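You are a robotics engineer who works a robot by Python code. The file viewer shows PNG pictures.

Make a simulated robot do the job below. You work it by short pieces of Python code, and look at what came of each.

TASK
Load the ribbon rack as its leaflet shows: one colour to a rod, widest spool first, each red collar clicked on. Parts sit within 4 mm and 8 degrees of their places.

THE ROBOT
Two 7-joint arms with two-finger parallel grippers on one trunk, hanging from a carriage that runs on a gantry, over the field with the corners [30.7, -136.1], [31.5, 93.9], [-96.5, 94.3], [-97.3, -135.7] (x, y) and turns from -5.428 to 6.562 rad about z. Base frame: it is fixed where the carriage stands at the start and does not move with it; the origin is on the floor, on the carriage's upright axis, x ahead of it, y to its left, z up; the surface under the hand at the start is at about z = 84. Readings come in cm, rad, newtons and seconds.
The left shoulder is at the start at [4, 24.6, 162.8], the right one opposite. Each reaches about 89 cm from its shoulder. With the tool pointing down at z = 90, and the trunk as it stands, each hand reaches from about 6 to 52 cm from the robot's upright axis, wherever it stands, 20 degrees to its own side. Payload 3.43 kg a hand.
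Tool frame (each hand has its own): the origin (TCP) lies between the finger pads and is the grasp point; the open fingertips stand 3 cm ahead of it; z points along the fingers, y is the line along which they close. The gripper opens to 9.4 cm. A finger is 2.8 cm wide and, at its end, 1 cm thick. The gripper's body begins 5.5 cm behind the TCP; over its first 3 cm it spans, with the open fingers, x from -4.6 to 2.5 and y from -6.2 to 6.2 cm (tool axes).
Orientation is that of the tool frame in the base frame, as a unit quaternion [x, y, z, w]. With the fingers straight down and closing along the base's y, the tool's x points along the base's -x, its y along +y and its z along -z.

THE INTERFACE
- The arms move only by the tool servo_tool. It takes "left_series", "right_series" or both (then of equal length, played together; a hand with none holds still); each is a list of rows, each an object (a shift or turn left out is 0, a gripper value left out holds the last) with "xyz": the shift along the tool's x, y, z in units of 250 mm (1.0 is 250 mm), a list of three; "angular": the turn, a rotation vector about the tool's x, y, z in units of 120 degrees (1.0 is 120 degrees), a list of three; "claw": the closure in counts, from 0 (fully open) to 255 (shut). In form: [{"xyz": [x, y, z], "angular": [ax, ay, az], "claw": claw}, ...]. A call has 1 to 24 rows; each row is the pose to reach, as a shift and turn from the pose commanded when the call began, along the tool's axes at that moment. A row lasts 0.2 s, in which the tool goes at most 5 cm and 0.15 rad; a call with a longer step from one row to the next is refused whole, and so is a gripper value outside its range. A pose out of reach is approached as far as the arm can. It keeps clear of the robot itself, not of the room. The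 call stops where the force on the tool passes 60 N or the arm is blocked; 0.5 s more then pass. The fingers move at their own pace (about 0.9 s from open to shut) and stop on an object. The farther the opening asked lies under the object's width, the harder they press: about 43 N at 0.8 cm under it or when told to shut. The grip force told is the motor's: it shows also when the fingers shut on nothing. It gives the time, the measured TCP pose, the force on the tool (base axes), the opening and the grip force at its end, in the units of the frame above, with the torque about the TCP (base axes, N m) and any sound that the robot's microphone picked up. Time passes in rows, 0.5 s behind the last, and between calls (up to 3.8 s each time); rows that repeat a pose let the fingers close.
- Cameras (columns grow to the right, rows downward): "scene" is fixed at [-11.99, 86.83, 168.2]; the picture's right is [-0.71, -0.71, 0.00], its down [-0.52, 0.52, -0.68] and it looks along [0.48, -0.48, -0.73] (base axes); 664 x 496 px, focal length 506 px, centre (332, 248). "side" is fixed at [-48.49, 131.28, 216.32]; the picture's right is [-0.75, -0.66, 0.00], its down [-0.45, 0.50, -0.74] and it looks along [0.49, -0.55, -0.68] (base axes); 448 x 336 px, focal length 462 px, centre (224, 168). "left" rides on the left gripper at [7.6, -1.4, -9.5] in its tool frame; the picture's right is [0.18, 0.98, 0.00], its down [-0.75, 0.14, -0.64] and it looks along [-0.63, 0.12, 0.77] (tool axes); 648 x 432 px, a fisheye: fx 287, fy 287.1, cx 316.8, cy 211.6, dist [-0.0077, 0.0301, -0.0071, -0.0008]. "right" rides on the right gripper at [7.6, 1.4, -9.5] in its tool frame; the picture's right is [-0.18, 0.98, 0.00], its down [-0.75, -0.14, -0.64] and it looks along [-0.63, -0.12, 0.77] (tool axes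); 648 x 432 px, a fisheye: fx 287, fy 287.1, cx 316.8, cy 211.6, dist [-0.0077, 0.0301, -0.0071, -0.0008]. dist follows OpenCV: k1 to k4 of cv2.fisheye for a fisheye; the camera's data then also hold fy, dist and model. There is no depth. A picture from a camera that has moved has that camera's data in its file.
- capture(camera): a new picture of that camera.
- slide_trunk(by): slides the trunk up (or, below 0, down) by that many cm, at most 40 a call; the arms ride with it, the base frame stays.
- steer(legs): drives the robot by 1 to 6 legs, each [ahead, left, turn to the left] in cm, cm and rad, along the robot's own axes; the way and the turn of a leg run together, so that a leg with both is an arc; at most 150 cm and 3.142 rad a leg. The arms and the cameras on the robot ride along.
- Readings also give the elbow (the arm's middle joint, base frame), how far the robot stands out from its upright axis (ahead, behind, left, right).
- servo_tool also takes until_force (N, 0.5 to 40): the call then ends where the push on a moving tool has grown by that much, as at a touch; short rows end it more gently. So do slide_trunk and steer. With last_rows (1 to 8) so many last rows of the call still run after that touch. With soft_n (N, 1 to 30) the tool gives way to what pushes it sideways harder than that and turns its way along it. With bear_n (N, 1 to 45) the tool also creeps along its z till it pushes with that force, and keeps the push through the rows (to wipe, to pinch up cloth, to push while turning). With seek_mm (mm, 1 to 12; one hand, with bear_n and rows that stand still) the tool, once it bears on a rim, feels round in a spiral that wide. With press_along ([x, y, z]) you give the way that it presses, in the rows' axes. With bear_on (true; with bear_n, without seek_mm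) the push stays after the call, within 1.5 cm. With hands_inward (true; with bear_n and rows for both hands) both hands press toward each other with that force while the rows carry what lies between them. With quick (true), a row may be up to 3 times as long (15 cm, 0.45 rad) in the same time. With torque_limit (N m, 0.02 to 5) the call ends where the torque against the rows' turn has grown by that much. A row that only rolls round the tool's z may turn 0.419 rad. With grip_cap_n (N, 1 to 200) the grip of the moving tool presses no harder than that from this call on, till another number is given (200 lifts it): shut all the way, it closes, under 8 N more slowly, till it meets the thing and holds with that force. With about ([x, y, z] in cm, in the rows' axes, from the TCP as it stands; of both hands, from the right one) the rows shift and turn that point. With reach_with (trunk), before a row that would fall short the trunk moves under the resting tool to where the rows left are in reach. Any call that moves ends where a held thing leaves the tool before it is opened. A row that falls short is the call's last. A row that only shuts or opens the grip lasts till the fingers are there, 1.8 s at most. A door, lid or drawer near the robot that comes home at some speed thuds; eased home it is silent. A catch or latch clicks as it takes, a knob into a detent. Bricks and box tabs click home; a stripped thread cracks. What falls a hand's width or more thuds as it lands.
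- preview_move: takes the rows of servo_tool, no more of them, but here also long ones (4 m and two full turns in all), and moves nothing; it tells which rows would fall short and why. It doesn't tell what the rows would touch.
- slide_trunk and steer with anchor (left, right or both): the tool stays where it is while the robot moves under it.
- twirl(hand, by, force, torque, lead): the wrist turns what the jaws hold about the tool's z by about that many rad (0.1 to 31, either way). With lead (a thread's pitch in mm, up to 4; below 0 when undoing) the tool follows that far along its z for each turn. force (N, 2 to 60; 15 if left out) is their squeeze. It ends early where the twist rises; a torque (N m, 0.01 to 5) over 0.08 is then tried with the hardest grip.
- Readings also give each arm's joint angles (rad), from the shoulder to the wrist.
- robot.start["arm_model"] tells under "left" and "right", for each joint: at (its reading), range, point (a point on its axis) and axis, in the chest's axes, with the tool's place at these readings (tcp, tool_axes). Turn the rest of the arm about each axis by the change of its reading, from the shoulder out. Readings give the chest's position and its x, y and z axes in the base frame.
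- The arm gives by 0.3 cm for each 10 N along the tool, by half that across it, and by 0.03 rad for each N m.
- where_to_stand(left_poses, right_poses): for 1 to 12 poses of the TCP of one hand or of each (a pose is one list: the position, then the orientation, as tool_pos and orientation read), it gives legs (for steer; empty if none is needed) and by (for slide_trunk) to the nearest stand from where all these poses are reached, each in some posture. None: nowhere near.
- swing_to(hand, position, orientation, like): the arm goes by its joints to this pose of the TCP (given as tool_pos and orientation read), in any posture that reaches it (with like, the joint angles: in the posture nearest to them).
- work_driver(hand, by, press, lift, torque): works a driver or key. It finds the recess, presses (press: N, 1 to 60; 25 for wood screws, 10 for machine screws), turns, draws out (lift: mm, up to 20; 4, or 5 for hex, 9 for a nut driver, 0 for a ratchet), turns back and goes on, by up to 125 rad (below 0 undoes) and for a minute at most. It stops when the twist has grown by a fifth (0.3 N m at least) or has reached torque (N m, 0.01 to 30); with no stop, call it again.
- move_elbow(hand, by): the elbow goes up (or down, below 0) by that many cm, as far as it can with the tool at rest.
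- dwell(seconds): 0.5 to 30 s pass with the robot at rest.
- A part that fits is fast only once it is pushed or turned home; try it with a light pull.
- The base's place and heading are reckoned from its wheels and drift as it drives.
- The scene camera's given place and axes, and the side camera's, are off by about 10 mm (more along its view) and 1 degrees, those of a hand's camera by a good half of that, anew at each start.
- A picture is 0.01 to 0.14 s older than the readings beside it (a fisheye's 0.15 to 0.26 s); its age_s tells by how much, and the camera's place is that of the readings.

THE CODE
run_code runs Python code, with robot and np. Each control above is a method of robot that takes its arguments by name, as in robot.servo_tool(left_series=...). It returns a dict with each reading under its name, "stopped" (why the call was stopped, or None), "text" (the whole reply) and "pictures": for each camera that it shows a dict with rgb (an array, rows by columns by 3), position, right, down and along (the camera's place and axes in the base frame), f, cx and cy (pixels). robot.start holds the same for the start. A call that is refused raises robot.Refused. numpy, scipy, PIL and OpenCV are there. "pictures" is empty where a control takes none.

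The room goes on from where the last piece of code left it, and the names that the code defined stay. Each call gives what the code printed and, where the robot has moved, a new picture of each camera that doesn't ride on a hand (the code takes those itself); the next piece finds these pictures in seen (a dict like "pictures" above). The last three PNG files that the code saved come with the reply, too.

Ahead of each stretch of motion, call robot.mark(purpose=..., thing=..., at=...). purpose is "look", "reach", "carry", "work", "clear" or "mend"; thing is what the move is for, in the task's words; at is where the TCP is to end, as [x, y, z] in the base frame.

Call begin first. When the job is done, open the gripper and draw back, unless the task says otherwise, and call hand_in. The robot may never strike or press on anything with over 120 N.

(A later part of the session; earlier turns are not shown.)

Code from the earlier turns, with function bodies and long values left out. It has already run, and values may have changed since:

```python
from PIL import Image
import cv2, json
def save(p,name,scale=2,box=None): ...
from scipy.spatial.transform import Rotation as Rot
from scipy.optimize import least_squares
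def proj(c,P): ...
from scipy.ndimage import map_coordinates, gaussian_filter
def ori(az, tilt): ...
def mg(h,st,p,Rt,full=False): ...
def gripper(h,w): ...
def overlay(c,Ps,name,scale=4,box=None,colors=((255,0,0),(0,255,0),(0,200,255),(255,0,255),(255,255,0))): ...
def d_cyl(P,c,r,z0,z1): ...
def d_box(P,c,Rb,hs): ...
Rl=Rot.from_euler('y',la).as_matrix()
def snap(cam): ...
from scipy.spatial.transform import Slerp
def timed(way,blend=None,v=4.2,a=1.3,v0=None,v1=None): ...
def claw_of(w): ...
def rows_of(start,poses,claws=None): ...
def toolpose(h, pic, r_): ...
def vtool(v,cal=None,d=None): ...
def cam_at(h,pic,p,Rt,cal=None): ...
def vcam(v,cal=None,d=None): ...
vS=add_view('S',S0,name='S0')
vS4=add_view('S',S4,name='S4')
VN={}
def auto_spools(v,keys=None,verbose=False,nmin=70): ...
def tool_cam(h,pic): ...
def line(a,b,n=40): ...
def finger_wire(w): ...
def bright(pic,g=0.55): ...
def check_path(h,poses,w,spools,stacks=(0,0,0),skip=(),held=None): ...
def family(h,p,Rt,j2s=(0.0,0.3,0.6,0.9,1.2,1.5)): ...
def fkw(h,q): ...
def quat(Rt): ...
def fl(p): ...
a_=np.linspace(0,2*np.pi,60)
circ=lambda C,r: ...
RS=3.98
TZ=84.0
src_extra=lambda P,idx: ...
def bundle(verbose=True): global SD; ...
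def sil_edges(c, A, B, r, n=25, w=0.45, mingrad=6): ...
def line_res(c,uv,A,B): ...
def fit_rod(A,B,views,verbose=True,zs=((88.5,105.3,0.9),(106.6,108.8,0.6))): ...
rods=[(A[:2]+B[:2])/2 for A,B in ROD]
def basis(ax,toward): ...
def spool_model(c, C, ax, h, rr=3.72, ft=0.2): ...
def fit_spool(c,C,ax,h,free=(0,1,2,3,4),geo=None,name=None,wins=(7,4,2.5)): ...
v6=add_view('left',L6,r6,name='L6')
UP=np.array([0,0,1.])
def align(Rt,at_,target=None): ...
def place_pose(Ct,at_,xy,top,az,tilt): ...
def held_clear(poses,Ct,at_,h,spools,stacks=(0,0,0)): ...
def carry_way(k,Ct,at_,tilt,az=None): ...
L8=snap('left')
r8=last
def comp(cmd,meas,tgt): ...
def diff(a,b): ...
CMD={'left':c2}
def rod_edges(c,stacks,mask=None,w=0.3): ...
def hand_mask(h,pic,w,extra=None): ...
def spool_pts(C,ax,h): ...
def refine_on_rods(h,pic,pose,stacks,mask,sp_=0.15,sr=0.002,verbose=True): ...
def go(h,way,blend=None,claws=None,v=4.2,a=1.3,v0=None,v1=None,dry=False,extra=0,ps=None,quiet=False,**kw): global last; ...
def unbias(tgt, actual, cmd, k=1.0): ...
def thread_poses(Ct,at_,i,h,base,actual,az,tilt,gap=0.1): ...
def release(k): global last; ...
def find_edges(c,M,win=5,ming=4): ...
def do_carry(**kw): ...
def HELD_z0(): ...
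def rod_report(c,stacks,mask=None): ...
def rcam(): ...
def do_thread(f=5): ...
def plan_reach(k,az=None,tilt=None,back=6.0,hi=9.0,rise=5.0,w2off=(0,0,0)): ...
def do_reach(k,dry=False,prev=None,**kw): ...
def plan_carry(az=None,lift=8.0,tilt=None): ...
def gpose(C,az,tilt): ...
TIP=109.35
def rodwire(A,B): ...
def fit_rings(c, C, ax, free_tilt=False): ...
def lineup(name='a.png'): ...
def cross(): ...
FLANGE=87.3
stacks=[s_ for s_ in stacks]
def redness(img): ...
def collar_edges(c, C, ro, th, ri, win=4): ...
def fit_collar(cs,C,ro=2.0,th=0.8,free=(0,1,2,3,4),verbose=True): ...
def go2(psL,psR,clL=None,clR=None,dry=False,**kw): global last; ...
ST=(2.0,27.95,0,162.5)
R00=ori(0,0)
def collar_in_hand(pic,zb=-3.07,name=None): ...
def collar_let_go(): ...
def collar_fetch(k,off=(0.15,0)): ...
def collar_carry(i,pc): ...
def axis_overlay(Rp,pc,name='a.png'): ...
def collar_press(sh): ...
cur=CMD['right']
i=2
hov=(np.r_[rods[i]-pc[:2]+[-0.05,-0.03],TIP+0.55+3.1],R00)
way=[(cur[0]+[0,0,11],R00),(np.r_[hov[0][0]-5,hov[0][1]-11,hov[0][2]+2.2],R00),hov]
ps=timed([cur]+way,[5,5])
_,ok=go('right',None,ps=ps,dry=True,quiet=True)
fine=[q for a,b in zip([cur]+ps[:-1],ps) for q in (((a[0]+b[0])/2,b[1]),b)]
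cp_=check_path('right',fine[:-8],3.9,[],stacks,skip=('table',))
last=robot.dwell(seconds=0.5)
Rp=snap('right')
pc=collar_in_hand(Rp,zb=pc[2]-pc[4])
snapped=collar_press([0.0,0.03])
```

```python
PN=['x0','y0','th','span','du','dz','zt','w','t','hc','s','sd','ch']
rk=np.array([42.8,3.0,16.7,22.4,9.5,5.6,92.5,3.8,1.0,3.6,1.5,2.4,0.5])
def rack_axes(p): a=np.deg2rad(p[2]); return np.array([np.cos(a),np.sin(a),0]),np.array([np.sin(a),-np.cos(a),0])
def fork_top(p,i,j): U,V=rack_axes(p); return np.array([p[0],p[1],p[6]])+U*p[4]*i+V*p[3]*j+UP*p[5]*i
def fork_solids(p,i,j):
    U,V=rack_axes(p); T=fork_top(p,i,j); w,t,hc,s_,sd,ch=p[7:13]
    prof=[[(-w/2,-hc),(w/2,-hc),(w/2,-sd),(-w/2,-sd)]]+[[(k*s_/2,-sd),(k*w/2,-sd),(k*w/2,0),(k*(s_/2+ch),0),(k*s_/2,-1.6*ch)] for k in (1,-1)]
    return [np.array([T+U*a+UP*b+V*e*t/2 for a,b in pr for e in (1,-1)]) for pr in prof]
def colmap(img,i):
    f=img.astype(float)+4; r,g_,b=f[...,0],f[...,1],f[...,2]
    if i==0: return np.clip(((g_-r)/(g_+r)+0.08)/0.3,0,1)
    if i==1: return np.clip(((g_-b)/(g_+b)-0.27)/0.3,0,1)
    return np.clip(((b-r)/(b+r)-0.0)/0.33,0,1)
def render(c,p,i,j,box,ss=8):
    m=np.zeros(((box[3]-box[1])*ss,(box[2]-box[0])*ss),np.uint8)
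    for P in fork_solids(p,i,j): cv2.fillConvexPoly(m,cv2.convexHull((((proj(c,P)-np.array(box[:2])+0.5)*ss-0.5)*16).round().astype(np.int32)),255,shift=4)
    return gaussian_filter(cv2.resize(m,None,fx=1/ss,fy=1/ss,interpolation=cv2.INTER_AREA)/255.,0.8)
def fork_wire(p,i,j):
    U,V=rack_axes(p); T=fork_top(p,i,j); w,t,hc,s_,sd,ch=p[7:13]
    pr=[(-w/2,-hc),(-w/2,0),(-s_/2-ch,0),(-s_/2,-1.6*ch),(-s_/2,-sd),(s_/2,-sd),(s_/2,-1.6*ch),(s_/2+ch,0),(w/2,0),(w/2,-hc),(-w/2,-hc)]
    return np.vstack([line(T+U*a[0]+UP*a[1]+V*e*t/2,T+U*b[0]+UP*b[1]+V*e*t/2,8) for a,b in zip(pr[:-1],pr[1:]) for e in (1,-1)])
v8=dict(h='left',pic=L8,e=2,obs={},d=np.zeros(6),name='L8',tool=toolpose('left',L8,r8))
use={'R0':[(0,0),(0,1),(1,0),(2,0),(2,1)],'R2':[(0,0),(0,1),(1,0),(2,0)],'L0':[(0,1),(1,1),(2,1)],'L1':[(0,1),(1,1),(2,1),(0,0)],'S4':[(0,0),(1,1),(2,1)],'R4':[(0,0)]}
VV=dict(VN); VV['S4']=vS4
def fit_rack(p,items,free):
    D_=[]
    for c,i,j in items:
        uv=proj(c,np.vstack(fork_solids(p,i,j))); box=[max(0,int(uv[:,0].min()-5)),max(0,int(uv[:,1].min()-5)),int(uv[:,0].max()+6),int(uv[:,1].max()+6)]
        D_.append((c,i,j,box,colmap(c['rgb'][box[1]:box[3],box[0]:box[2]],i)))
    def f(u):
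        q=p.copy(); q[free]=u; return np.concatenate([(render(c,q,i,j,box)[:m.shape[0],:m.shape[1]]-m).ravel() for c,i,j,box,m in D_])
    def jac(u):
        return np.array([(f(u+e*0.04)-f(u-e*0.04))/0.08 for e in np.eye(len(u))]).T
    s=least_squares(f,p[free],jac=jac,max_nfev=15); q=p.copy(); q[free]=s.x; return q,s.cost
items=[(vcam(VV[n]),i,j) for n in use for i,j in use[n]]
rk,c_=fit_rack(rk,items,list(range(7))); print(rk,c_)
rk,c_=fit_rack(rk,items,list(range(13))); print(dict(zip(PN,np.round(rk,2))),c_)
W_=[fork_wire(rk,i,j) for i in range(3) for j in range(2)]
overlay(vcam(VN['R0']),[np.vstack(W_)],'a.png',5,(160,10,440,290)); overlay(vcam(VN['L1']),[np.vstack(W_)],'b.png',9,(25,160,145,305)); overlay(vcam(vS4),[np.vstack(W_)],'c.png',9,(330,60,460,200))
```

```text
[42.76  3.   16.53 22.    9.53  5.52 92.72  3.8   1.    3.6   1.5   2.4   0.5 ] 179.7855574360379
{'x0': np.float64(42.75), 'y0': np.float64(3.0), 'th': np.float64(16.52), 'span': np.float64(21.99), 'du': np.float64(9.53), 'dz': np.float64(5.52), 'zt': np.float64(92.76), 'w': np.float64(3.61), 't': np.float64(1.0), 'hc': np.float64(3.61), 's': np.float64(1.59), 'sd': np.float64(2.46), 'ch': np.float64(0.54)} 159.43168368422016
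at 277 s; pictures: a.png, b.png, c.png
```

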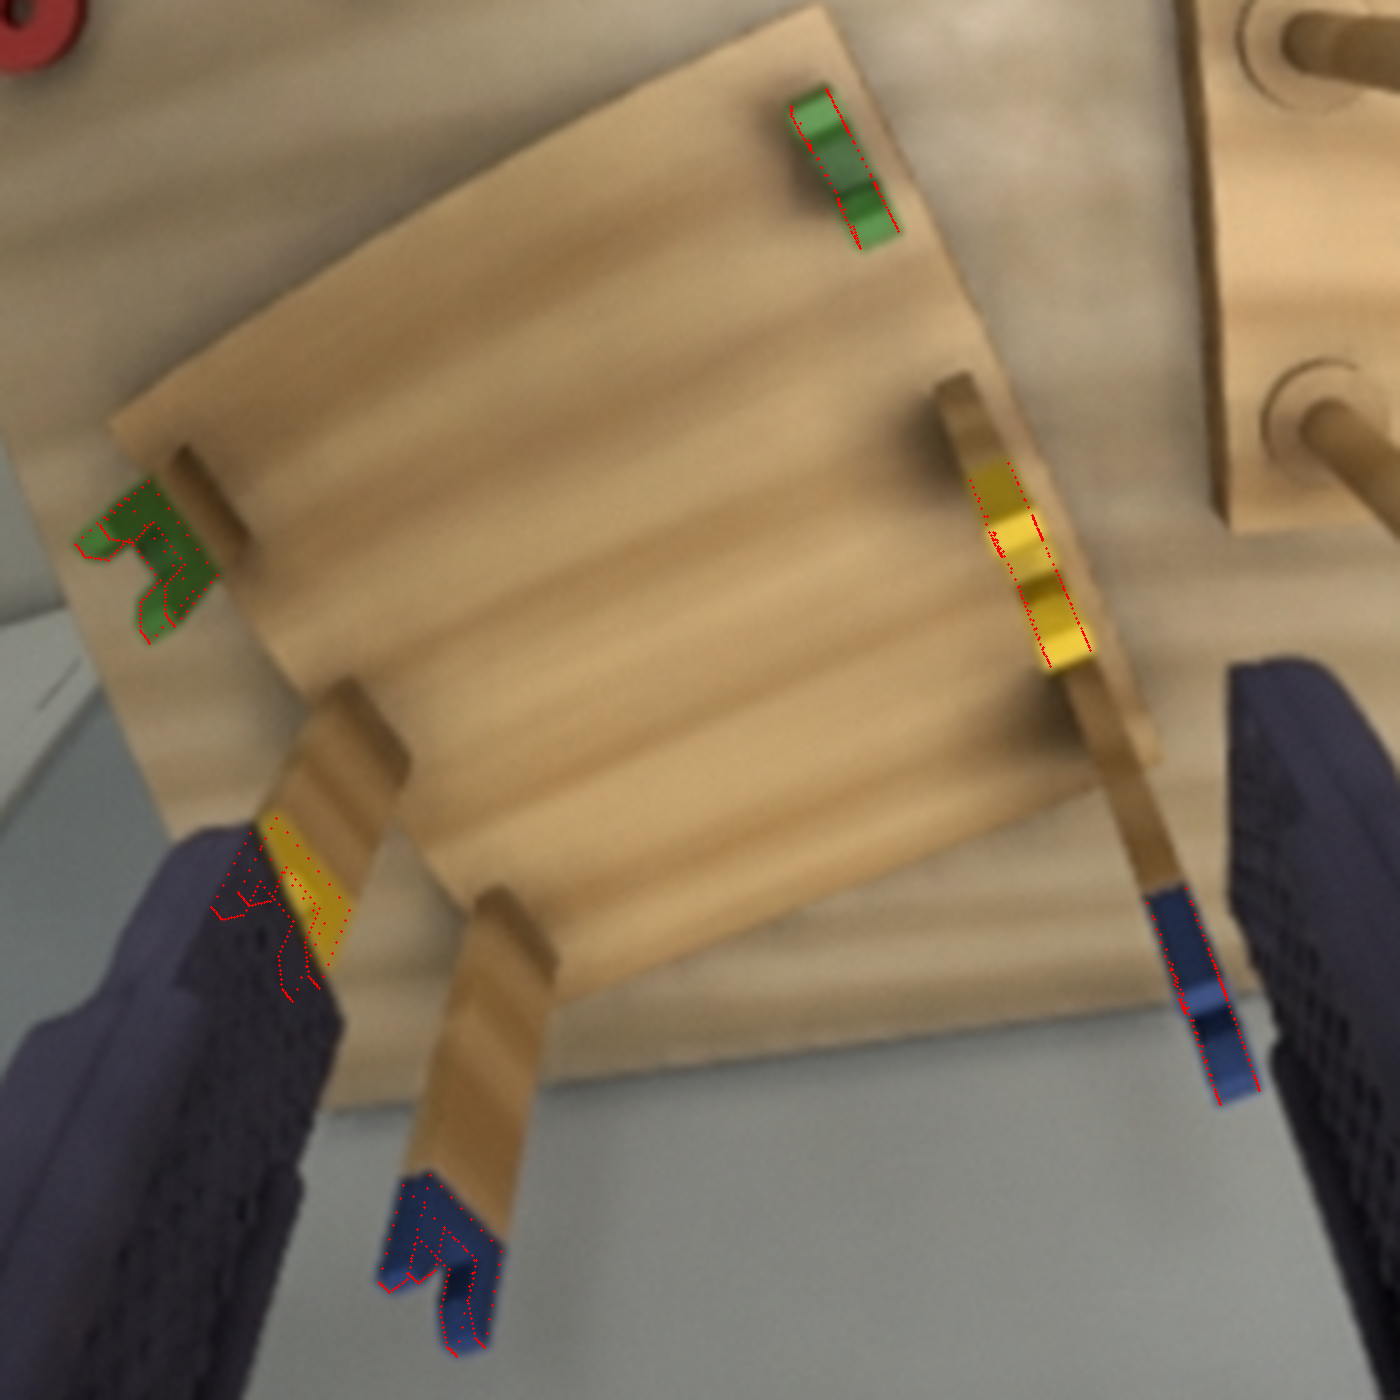

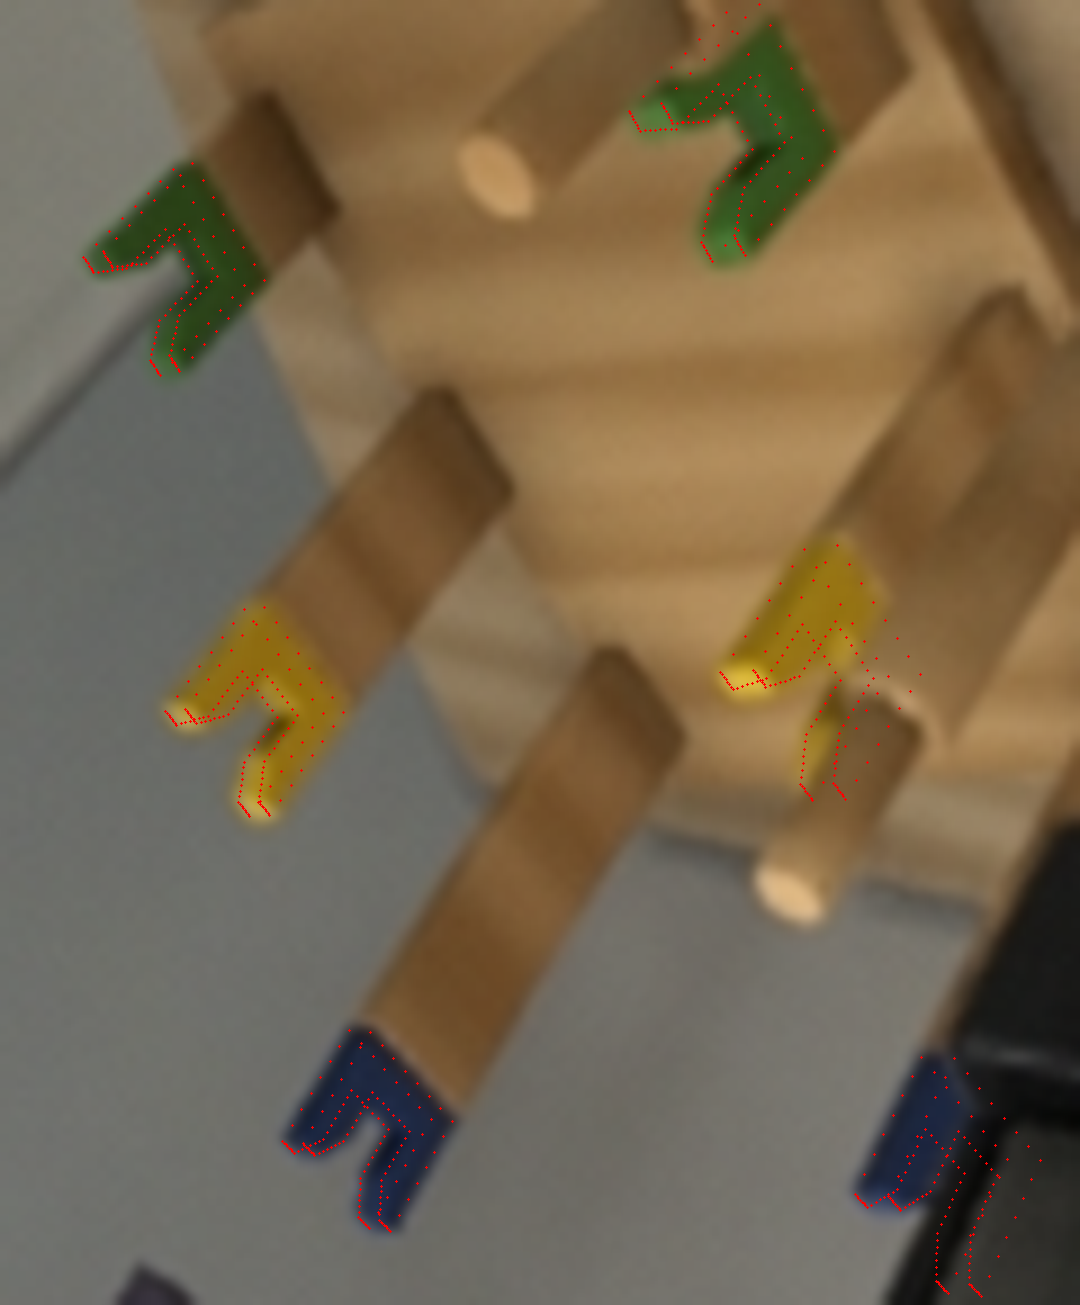

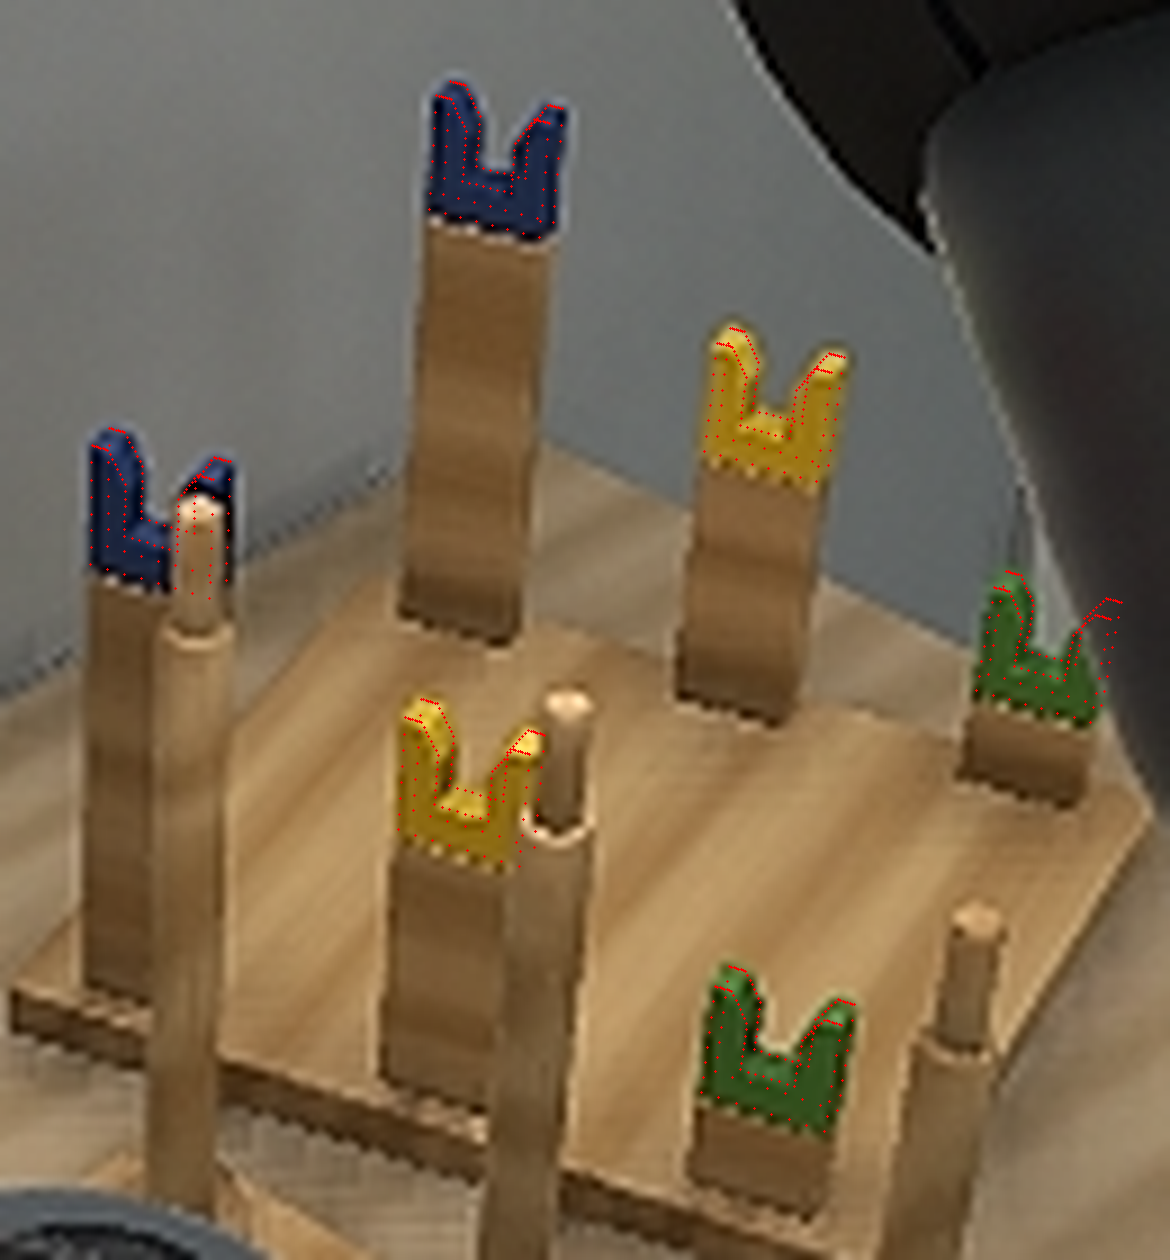

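```python
Lp=snap('left'); cl=cam_at('left',Lp,*toolpose('left',Lp,last))
o=np.array([56.55,26.0,88.7]); ex=np.array([0,1.,0]); ey=np.array([14.9,0,26.0]); ey/=np.linalg.norm(ey)
def unwarp(c,u0,u1,v0,v1,s=45):
    U_,V_=np.meshgrid(np.arange(u1,u0,-1/s),np.arange(v1,v0,-1/s)); P=o+U_.reshape(-1,1)*ex+V_.reshape(-1,1)*ey
    uv=proj(c,P).astype(np.float32).reshape(*U_.shape,2); return cv2.remap(c['rgb'],uv[...,0],uv[...,1],cv2.INTER_CUBIC)
Image.fromarray(unwarp(cl,0,26,0,27)).save('a.png')
Image.fromarray(unwarp(vcam(v6),0,42,0,20,30)).save('b.png')
```

```text
at 277 s; pictures: a.png, b.png
```

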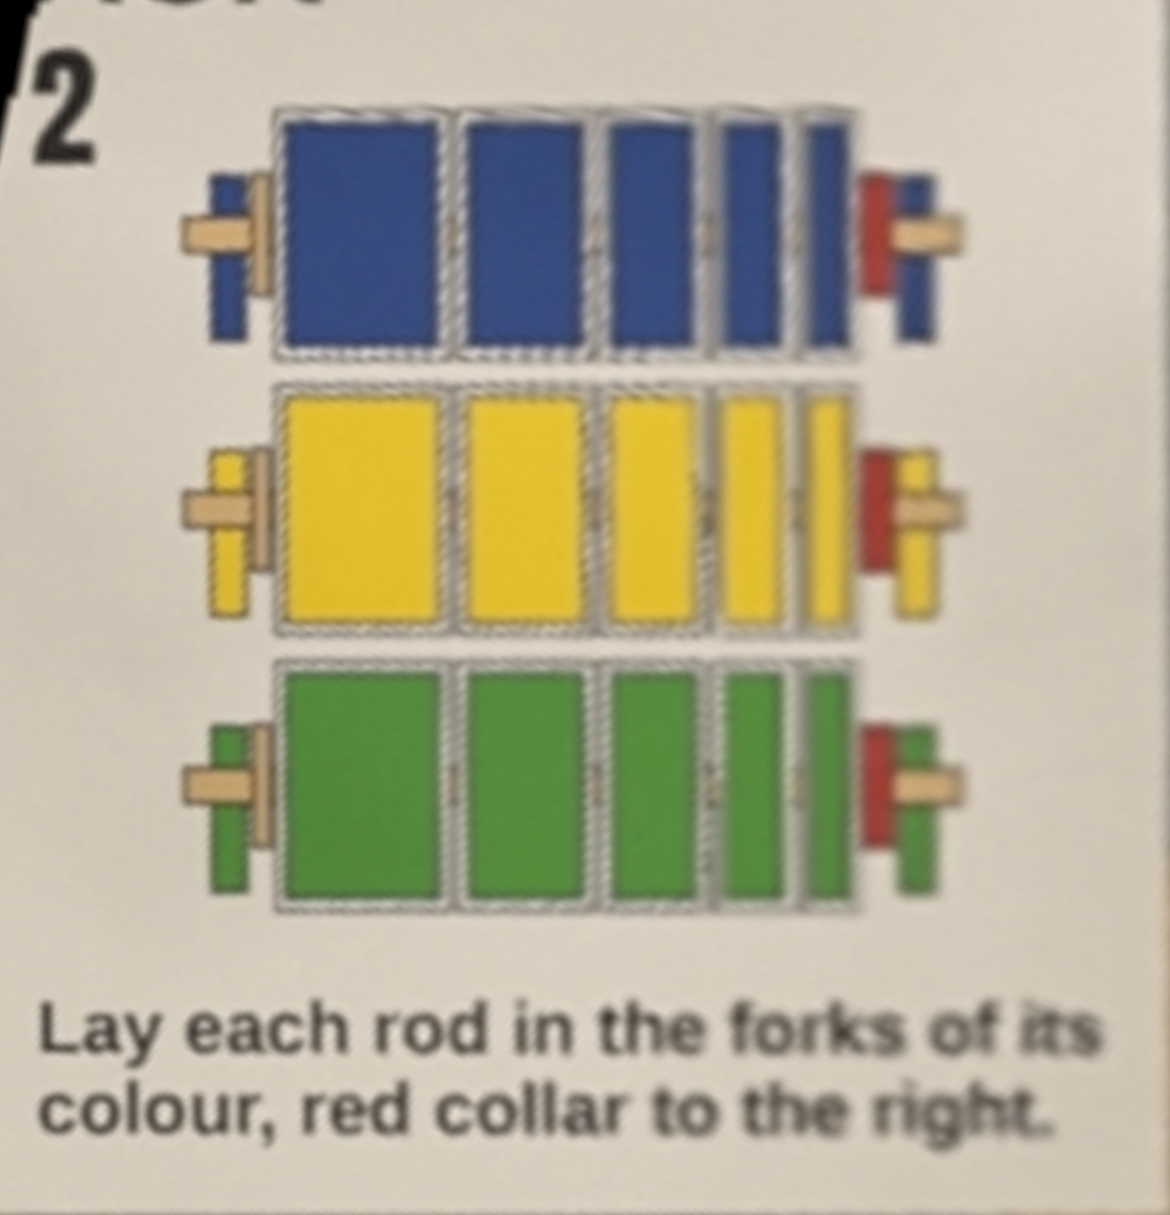

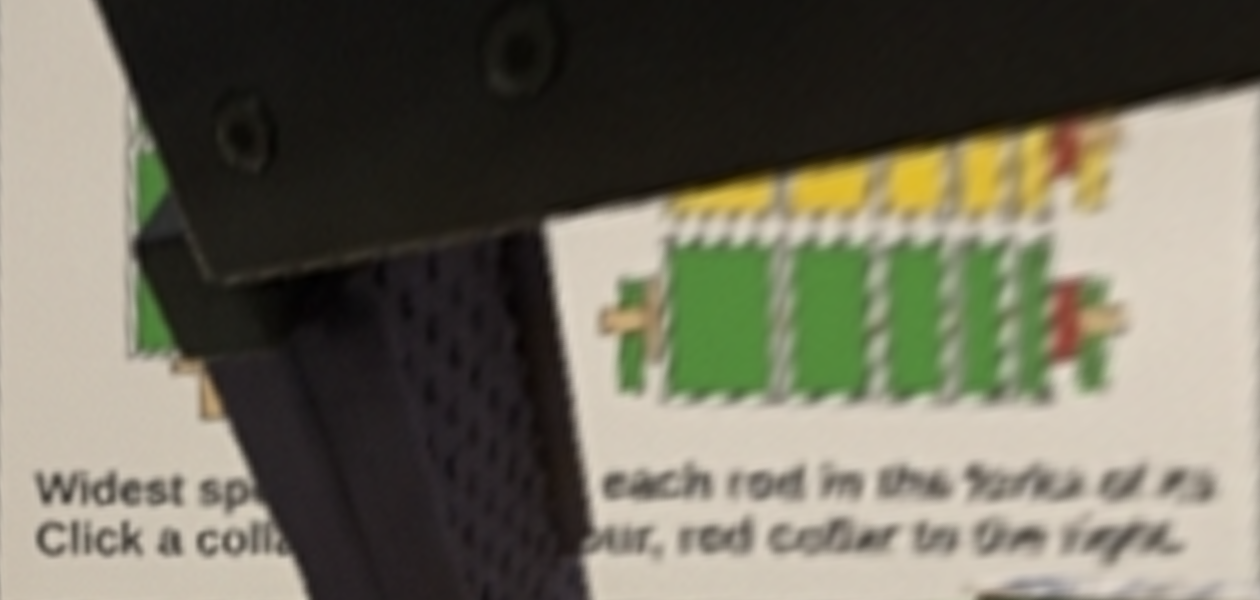

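```python
UR,VR=rack_axes(rk); Rrack=np.c_[UR,-VR,[0,0,1]]; FL=[fork_top(rk,i,0) for i in range(3)]
AXZ=[FL[i][2]-rk[11]+0.6 for i in range(3)]; JUNC=FLANGE-0.05+10.0; print(FL,AXZ,JUNC)
instand=[0,1,2]; laid=[]
def d_seg(P,A,B,r):
    ax=(B-A); Lq=np.linalg.norm(ax); ax=ax/Lq; t=(P-A)@ax; dr=np.linalg.norm(P-A-np.outer(t,ax),axis=1)-r; dz=np.maximum(-t,t-Lq)
    return np.where((dr>0)&(dz>0),np.hypot(dr,dz),np.maximum(dr,dz))
def world_d(P,instand,laid):
    d={'leaf':d_box(P,np.array([64.1,46.9,101.6]),Rl,np.array([0.3,21,15.2])).min(),'table':d_box(P,np.array([50,60,TZ-1]),np.eye(3),np.array([28,85,1])).min(),
       'stand':d_box(P,np.array([41.0,16.3,85.35]),np.eye(3),np.array([15.3,3.3,1.35])).min(),'board':d_box(P,np.r_[(FL[1]+VR*11)[:2],84.7],Rrack,np.array([13.5,12.7,0.7])).min(),
       'wall':(78-P[:,0]).min(),'lefthand':d_box(P,np.array([34,52,120.]),np.eye(3),np.array([8,11,14])).min()}
    for i in instand: d['stack%d'%i]=min(d_cyl(P,rods[i],RS,87.2,105.3).min(),d_cyl(P,rods[i],2.0,86,107).min(),d_cyl(P,rods[i],0.6,86,109.4).min())
    for i in laid:
        A=np.r_[FL[i][:2],AXZ[i]]; d['laid%d'%i]=min(d_seg(P,A+VR*1.3,A+VR*20.2,RS).min(),d_seg(P,A-VR*1.5,A+VR*23.5,0.6).min())
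    for i in range(3):
        for j in range(2):
            c=FL[i]+VR*22*j; d['fork%d%d'%(i,j)]=d_box(P,np.r_[c[:2],(c[2]+84)/2],Rrack,np.array([1.8,0.5,(c[2]-84)/2])).min()
    return d
def rod_pts(J,u):
    e1,e2=basis(u,np.array([0.3,0.5,0.1])); ring=np.outer(np.cos(a_[::2]),e1)+np.outer(np.sin(a_[::2]),e2)
    return np.vstack([J+u*t+r*ring for t,r in [(t,RS) for t in np.linspace(-11,7.9,14)]+[(-11.55,2),(8.8,2),(-12.7,.6),(-13.85,.6),(10,.6),(11.1,.6)]])
def rcheck(poses,w,instand,laid,held=None,skip=()):
    G_=np.vstack(list(gripper('right',w).values())); out={}
    for n,(p,Rt) in enumerate(poses):
        for tag,P in (('h',G_@Rt.T+p),)+((('r',rod_pts(p+Rt@held[0],Rt@held[1])),) if held else ()):
            for k,v in world_d(P,instand,laid).items():
                if k not in skip and tag+':'+k not in skip and v<out.get(tag+':'+k,(99,))[0]: out[tag+':'+k]=(round(float(v),1),n)
    return sorted((v[0],k,v[1]) for k,v in out.items())[:4]
def refine(cur,ps): return [q for a,b in zip([cur]+ps[:-1],ps) for q in (((a[0]+b[0])/2,Rot.from_matrix([a[1],b[1]]).mean().as_matrix()),b)]
PT_=76; Z0=1.4
def pick_pose(i,az,xy=None): Rt=ori(az,PT_); return np.r_[rods[i] if xy is None else xy,JUNC]-Rt[:,2]*Z0,Rt
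Jt=np.array([0,0,Z0]); ut=ori(0,PT_).T@UP
def lay_pose(i,roll,Jt=Jt,ut=ut,dz=0,dv=0,du=0):
    Rt=align(Rot.from_rotvec(VR*np.deg2rad(roll)).as_matrix()@ori(rk[2]-90,PT_-90),ut,VR)
    return np.r_[FL[i][:2],AXZ[i]+dz]+VR*(11+1.375+dv)+UR*du-Rt@Jt,Rt
print(lay_pose(0,15)[1][:,2])
PAZ=[8,8,8]; ROLL=[10,15,25]
for i in range(3):
    print(i,'pick',rcheck([pick_pose(i,PAZ[i])],9.4,list(range(i,3)),list(range(i))),mg('right',ST,*pick_pose(i,PAZ[i]),True)[:3])
    print('  lay',rcheck([lay_pose(i,ROLL[i])],9.4,list(range(i+1,3)),list(range(i))),mg('right',ST,*lay_pose(i,ROLL[i]),True)[:3])
```

```text
[array([42.75,  3.  , 92.76]), array([51.88,  5.71, 98.28]), array([ 61.02,   8.42, 103.8 ])] [np.float64(90.89864481968465), np.float64(96.41967772303164), np.float64(101.94071062637865)] 97.25
[ 0.17  0.3  -0.94]
0 pick [(0.7, 'h:stack0', 0), (6.0, 'h:stack1', 0), (8.0, 'h:table', 0), (8.8, 'h:stand', 0)] (array([-0.46,  0.1 , -0.6 ,  1.15,  0.58,  0.59,  0.27]), np.float64(0.0010510838382466426), np.float64(0.5008880743840635))
  lay [(2.8, 'h:board', 0), (3.9, 'h:fork11', 0), (4.0, 'h:table', 0), (4.6, 'h:fork01', 0)] (array([ 0.3 ,  0.11,  0.62,  0.72, -0.43, -1.07,  1.01]), np.float64(0.0005059611315037469), np.float64(0.5071957653010328))
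1 pick [(0.7, 'h:stack1', 0), (2.8, 'h:stand', 0), (5.5, 'h:table', 0), (6.0, 'h:stack2', 0)] (array([-0.23,  0.08, -0.59,  1.04,  0.51,  0.46,  0.29]), np.float64(0.0011778480715948173), np.float64(0.4787754927762604))
  lay [(1.0, 'h:laid0', 0), (4.4, 'h:fork21', 0), (4.5, 'h:fork11', 0), (7.7, 'h:board', 0)] (array([ 0.45,  0.08,  0.6 ,  0.69, -0.38, -1.1 ,  1.02]), np.float64(0.0004774111728130792), np.float64(0.4802123344538063))
2 pick [(0.7, 'h:stack2', 0), (2.6, 'h:laid1', 0), (2.8, 'h:stand', 0), (3.4, 'h:fork10', 0)] (array([ 0.04, -0.02, -0.46,  0.77,  0.35,  0.47,  0.25]), np.float64(0.00208187898648952), np.float64(0.38355702360075195))
  lay [(0.9, 'h:laid1', 0), (4.4, 'h:fork21', 0), (6.8, 'h:fork11', 0), (7.5, 'h:wall', 0)] (array([ 0.62,  0.06,  0.64,  0.57, -0.33, -1.01,  0.93]), np.float64(0.0008973158133346499), np.float64(0.4638560096267116))
at 277 s; pictures: none, as the robot has not moved
```

```python
cur=CMD['right']; g=pick_pose(0,8); fw=np.r_[g[1][:2,2]/np.linalg.norm(g[1][:2,2]),0]
way=[(cur[0]+[0,0,6.0],R00),(np.array([24,14.5,116.]),ori(5,25)),(g[0]-fw*10+[0,0,3.0],ori(8,68)),(g[0]-fw*6,g[1]),g]
ps=timed([cur]+way,[2.5,7,4,2],v=4.4,a=1.3)+[g]; _,ok=go('right',None,ps=ps,dry=True); fine=refine(cur,ps)
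print(rcheck(fine[:6],5.8,[0,1,2],[]),rcheck(fine[6:-12],9.4,[0,1,2],[]),rcheck(fine[-12:],9.4,[0,1,2],[]),sep='\n'); print(np.array([p for p,_ in ps]))
def carry_rod_way(i,start,Jt=Jt,ut=ut,back=7,mid_dz=3,hov_dz=5.0):
    fw=np.r_[start[1][:2,2]/np.linalg.norm(start[1][:2,2]),0]; hov=lay_pose(i,ROLL[i],Jt,ut,dz=hov_dz)
    w1=(start[0]+[0,0,6.0],start[1]); Rm=Slerp([0,1],Rot.from_matrix([start[1],hov[1]]))
    w2=(w1[0]-fw*back*0.3+[0,-9,mid_dz],Rm(0.22).as_matrix())
    w3=(hov[0]+[0,0,5]-UR*2+VR*-1,Rm(0.93).as_matrix())
    return [w1,w2,w3,hov],[1.5,6,5]
for i in range(3):
    st_=pick_pose(i,PAZ[i]); wy,bl=carry_rod_way(i,st_); pp=timed([st_]+wy,bl,v=4.2,a=1.2)
    print(i,len(pp),rcheck(refine(st_,pp)[5:],7.8,list(range(i+1,3)),list(range(i)),(Jt,ut)),'min elev',min(round(float((Rt@ut)[2]),2) for p,Rt in pp))
    keys=way+wy+[lay_pose(i,ROLL[i])] if i==0 else [(cur[0]+[0,0,6.0],R00),(st_[0]-fw*10,st_[1]),st_]+wy+[lay_pose(i,ROLL[i])]
    print(robot.preview_move(right_series=rows_of(cur,keys))['text'])
```

```text
20 rows; right hand would fall short: row 11, 12, 13, 14, 15, 16, 17, 18, 19, 20 (row 11: joint 3, 7 at its end (1 is at the shoulder); short by 1.0 cm and 0.052 rad; another posture of the arm reaches the last pose; with reach_with the robot looks for a place from which the rows are in reach)
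[(0.8, 'h:stack2', 0), (6.6, 'h:stack1', 0), (7.4, 'h:fork20', 0), (10.3, 'h:fork10', 0)]
[(3.2, 'h:stack0', 17), (4.6, 'h:stack1', 3), (5.4, 'h:stack2', 0), (12.5, 'h:fork20', 0)]
[(0.7, 'h:stack0', 5), (6.0, 'h:stack1', 11), (8.0, 'h:table', 11), (8.8, 'h:stand', 11)]
[[ 52.4   16.36 110.29]
 [ 52.4   16.36 112.5 ]
 [ 50.85  16.26 115.27]
 [ 46.55  15.98 115.48]
 [ 42.23  15.69 115.58]
 [ 37.91  15.41 115.68]
 [ 33.58  15.13 115.78]
 [ 29.26  14.85 115.8 ]
 [ 25.13  14.63 114.77]
 [ 22.76  14.57 112.5 ]
 [ 21.66  14.62 109.75]
 [ 20.61  14.68 106.98]
 [ 19.57  14.73 104.2 ]
 [ 18.67  14.8  101.43]
 [ 20.63  15.14  98.76]
 [ 23.62  15.56  97.61]
 [ 25.99  15.9   97.59]
 [ 27.49  16.11  97.59]
 [ 28.12  16.2   97.59]
 [ 28.12  16.2   97.59]]
0 20 [(0.7, 'r:fork00', 31), (1.2, 'r:fork01', 34), (2.7, 'r:stand', 0), (3.6, 'r:stack1', 0)] min elev -0.0
right hand would fall short: row 3, 4, 5, 6, 7, 8, 9, 10 (row 3: joint 3, 7 at its end (1 is at the shoulder); short by 10.8 cm and 0.506 rad; another posture of the arm reaches the last pose; with reach_with the robot looks for a place from which the rows are in reach)
1 20 [(0.7, 'r:fork10', 31), (1.2, 'r:fork11', 34), (2.6, 'r:stand', 0), (3.6, 'r:laid0', 16)] min elev -0.0
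every row is in reach
2 19 [(-0.5, 'r:fork10', 8), (-0.3, 'r:laid1', 8), (0.7, 'r:fork20', 29), (1.2, 'r:fork21', 32)] min elev 0.0
every row is in reach
at 277 s; pictures: scene, side
```

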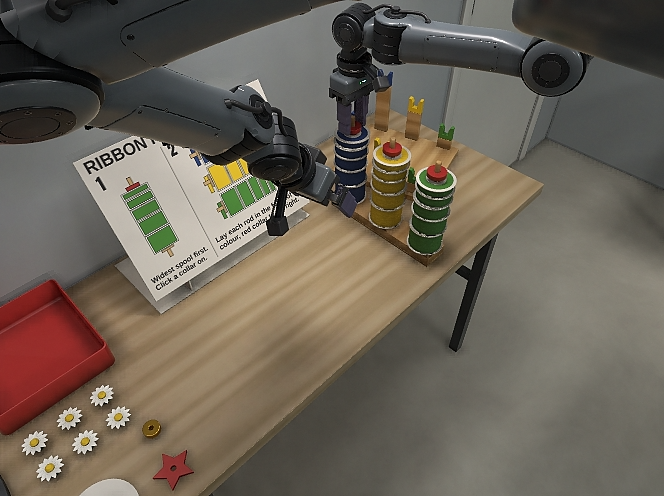

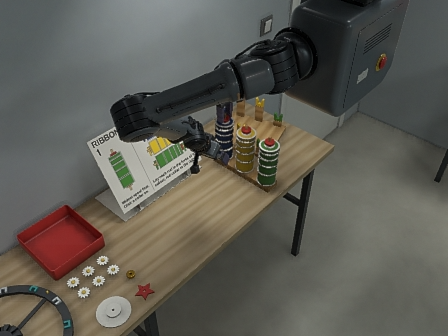

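```python
print(CMD)
print({k:(v if k not in('pictures','text') else '...') for k,v in last.items()})
Sn=dict(vcam(vS)); Sn['rgb']=snap('scene')['rgb']
save(Sn,'sc.png',2)
```

```text
{'left': (array([ 35.,  43., 114.]), array([[-0.18,  0.97,  0.13],
       [ 0.8 ,  0.22, -0.56],
       [-0.57,  0.  , -0.82]])), 'right': (array([ 52.4 ,  16.36, 109.34]), array([[-1.,  0.,  0.],
       [ 0.,  1.,  0.],
       [ 0.,  0., -1.]]))}
{'stopped': "stopped in row 14 (right hand): the force on the tool changed by as much as was asked; the commanded pose now lies on the row's line, as far along as the tool got", 'text': '...', 'time_s': 277.4, 'left_tool_pos': [35.04, 42.92, 114.12], 'left_orientation': [0.592, 0.748, -0.187, 0.235], 'left_contact_force': [-1.0, 0.1, 0.1], 'left_moment': [-0.03, 0.03, 0.01], 'left_width': 9.4, 'left_grasp_force': 0.1, 'left_joint angles': [1.194, 0.995, -2.119, 2.028, -0.272, -0.201, 0.906], 'left_elbow': [24.81, 79.36, 153.04], 'right_tool_pos': [52.41, 16.31, 109.34], 'right_orientation': [0.001, 1.0, -0.001, 0.002], 'right_contact_force': [-0.2, -0.2, -1.3], 'right_moment': [-0.03, -0.1, 0.03], 'right_width': 3.89, 'right_grasp_force': 38.6, 'right_joint angles': [0.257, -0.072, -0.276, 1.328, 0.037, -1.592, 0.248], 'right_elbow': [17.44, 6.48, 130.91], "right joints allow a turn about the tool's z of": [2.269, -5.934], 'trunk travel left (down, up)': [-77.9, 0.2], 'robot x, y, heading': [2.04, 27.95, -0.002], 'stands out': [55.0, 9.4, 59.6, 30.7], 'chest position': [2.04, 27.81, 162.47], 'chest axes': [[1.0, -0.0017, 0.0001], [0.0017, 1.0, 0.0], [-0.0001, 0.0, 1.0]], 'heard': 'snap', 'stopped in row 14 (right hand)': "the force on the tool changed by as much as was asked; the commanded pose now lies on the row's line, as far along as the tool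 got", 'pictures': '...', 'bad': True}
at 277 s; pictures: sc.png
```

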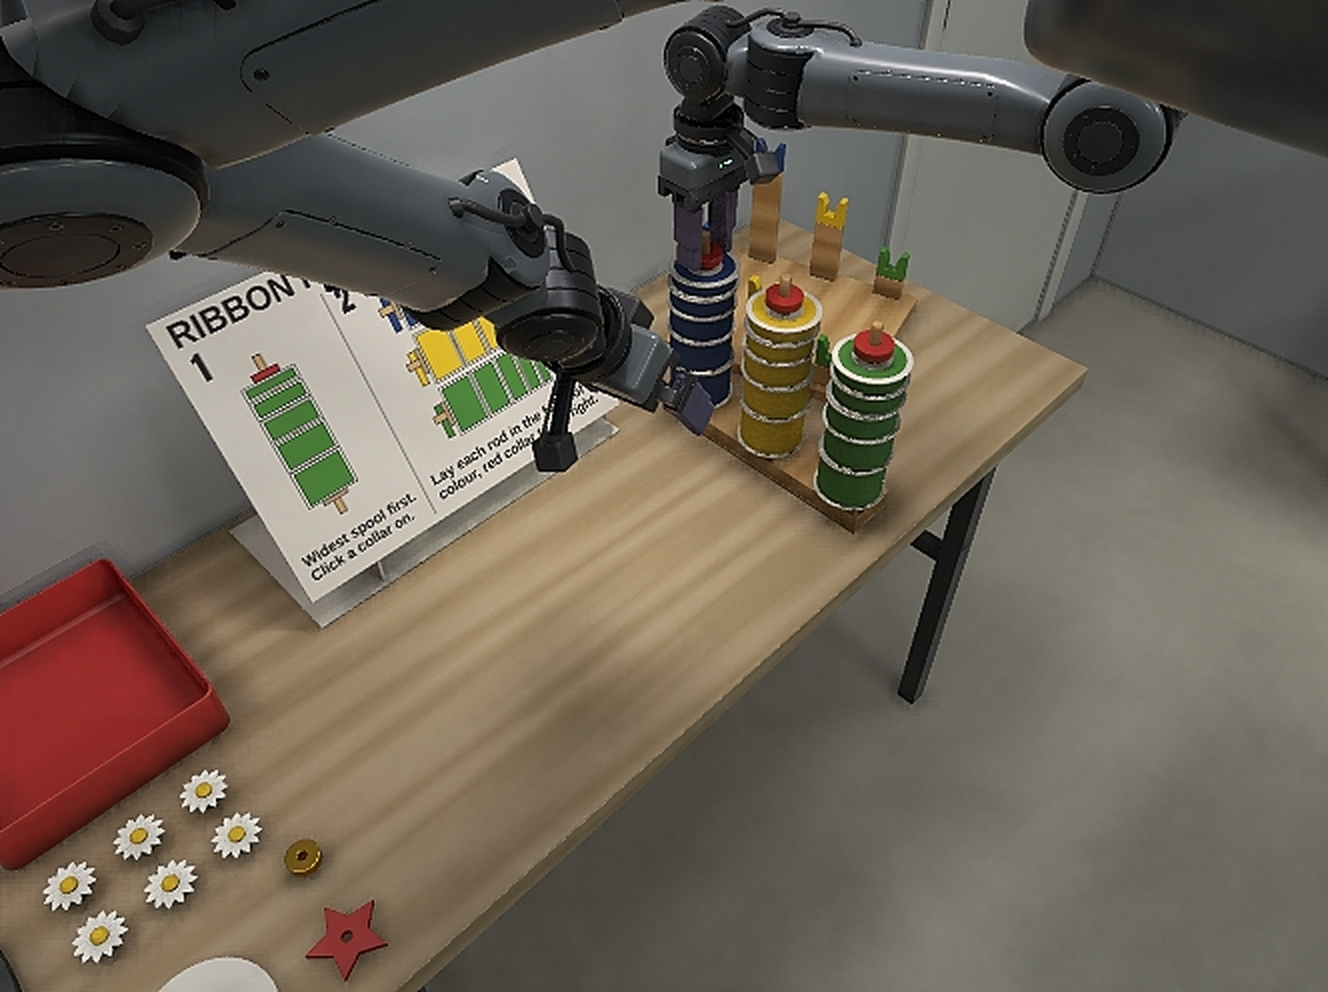

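```python
cur=CMD['right']
pk=pick_pose(0,8); pre=(pk[0]-pk[1][:,2]*8.5,pk[1])
print(pk[0],pre[0])
cands={
 'A':([(cur[0]+[0,0,5.5],R00),(np.array([38,4,115.]),ori(8,45)),(np.array([21,10,104.]),ori(8,72)),pre],[2,8,5]),
 'B':([(cur[0]+[0,0,5.5],R00),(np.array([42,6,116.]),ori(8,40)),(np.array([24,6,106.]),ori(8,70)),pre],[2,8,6]),
 'C':([(cur[0]+[0,0,5.5],R00),(np.array([38,14,119.]),ori(8,45)),(np.array([22,14.5,113.]),ori(8,70)),pre],[2,8,6]),
 'D':([(cur[0]+[0,0,5.5],R00),(np.array([40,5,113.]),ori(15,35)),(np.array([22,7,103.]),ori(15,68)),pre],[2,8,6]),
}
for k,(way,bl) in cands.items():
    ps,ok=go('right',way,bl,dry=True)
    print(k,ok,len(ps),rcheck(refine(cur,ps)[6:],9.4,[0,1,2],[]))
```

```text
[28.12 16.2  97.59] [19.95 15.05 99.65]
17 rows; every row is in reach
A True 17 [(-0.7, 'h:stack0', 17), (3.2, 'h:stack1', 6), (3.5, 'h:stack2', 1), (10.9, 'h:fork20', 0)]
18 rows; every row is in reach
B True 18 [(-0.1, 'h:stack0', 20), (3.6, 'h:stack2', 1), (3.9, 'h:stack1', 10), (10.7, 'h:fork20', 0)]
18 rows; every row is in reach
C True 18 [(3.1, 'h:stack0', 22), (5.1, 'h:stack2', 0), (5.8, 'h:stack1', 7), (11.4, 'h:fork20', 0)]
17 rows; every row is in reach
D True 17 [(-0.3, 'h:stack0', 16), (2.3, 'h:stack1', 6), (3.1, 'h:stack2', 1), (10.5, 'h:fork20', 0)]
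at 277 s; pictures: scene, side
```

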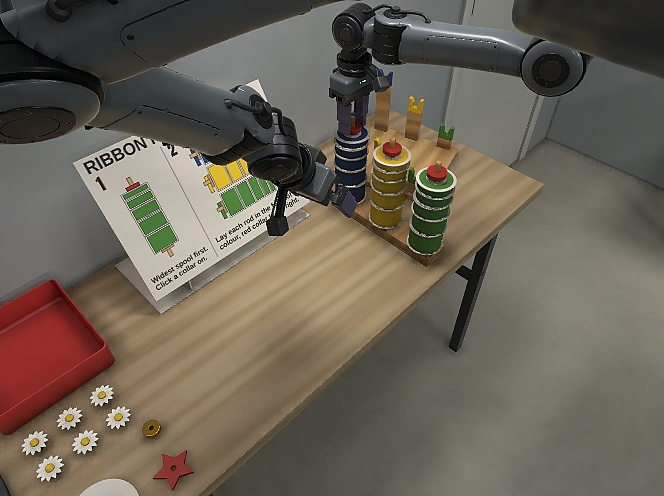

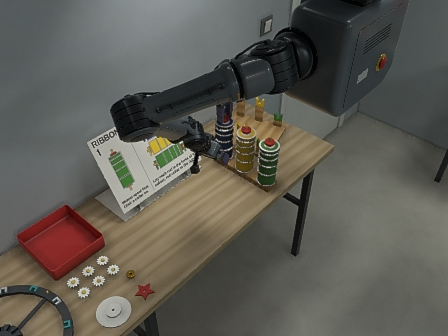

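```python
way,bl=cands['C']; ps,ok=go('right',way,bl,dry=True)
w_,b_=carry_rod_way(0,pk)
full=ps[1::2]+[pk]+w_+[lay_pose(0,ROLL[0])]
t=robot.preview_move(right_series=rows_of(cur,full))['text']; print(t)
if ok and 'every row is in reach' in t:
    robot.mark(purpose='clear',thing='red collar on the blue rod',at=[52.4,16.4,114.8])
    last=robot.servo_tool(right_series=[{'claw':claw_of(5.8)}]); print(last['right_width'],last['right_tool_pos'],last['right_contact_force'])
    robot.mark(purpose='reach',thing='green rod with its spools',at=fl(pre[0]))
    go('right',None,ps=ps,claws={3:0})
    last=robot.dwell(seconds=0.5)
    pr=snap('right'); save(pr,'r.png',2)
    pl=snap('left'); save(pl,'l.png',2)
```

```text
18 rows; every row is in reach
every row is in reach
5.76 [52.4, 16.31, 109.34] [-0.3, -0.2, -0.5]
t 282.3 right [19.94, 14.93, 99.63] off [-0.01 -0.12 -0.02] [0.   0.01 0.01] F [-0.1, -0.4, 0.9] w 9.38 g 0.0 q [-0.4   0.28 -1.16  1.11  1.19  0.38  0.67] z 162.46
at 283 s; pictures: scene, side, r.png, l.png
```

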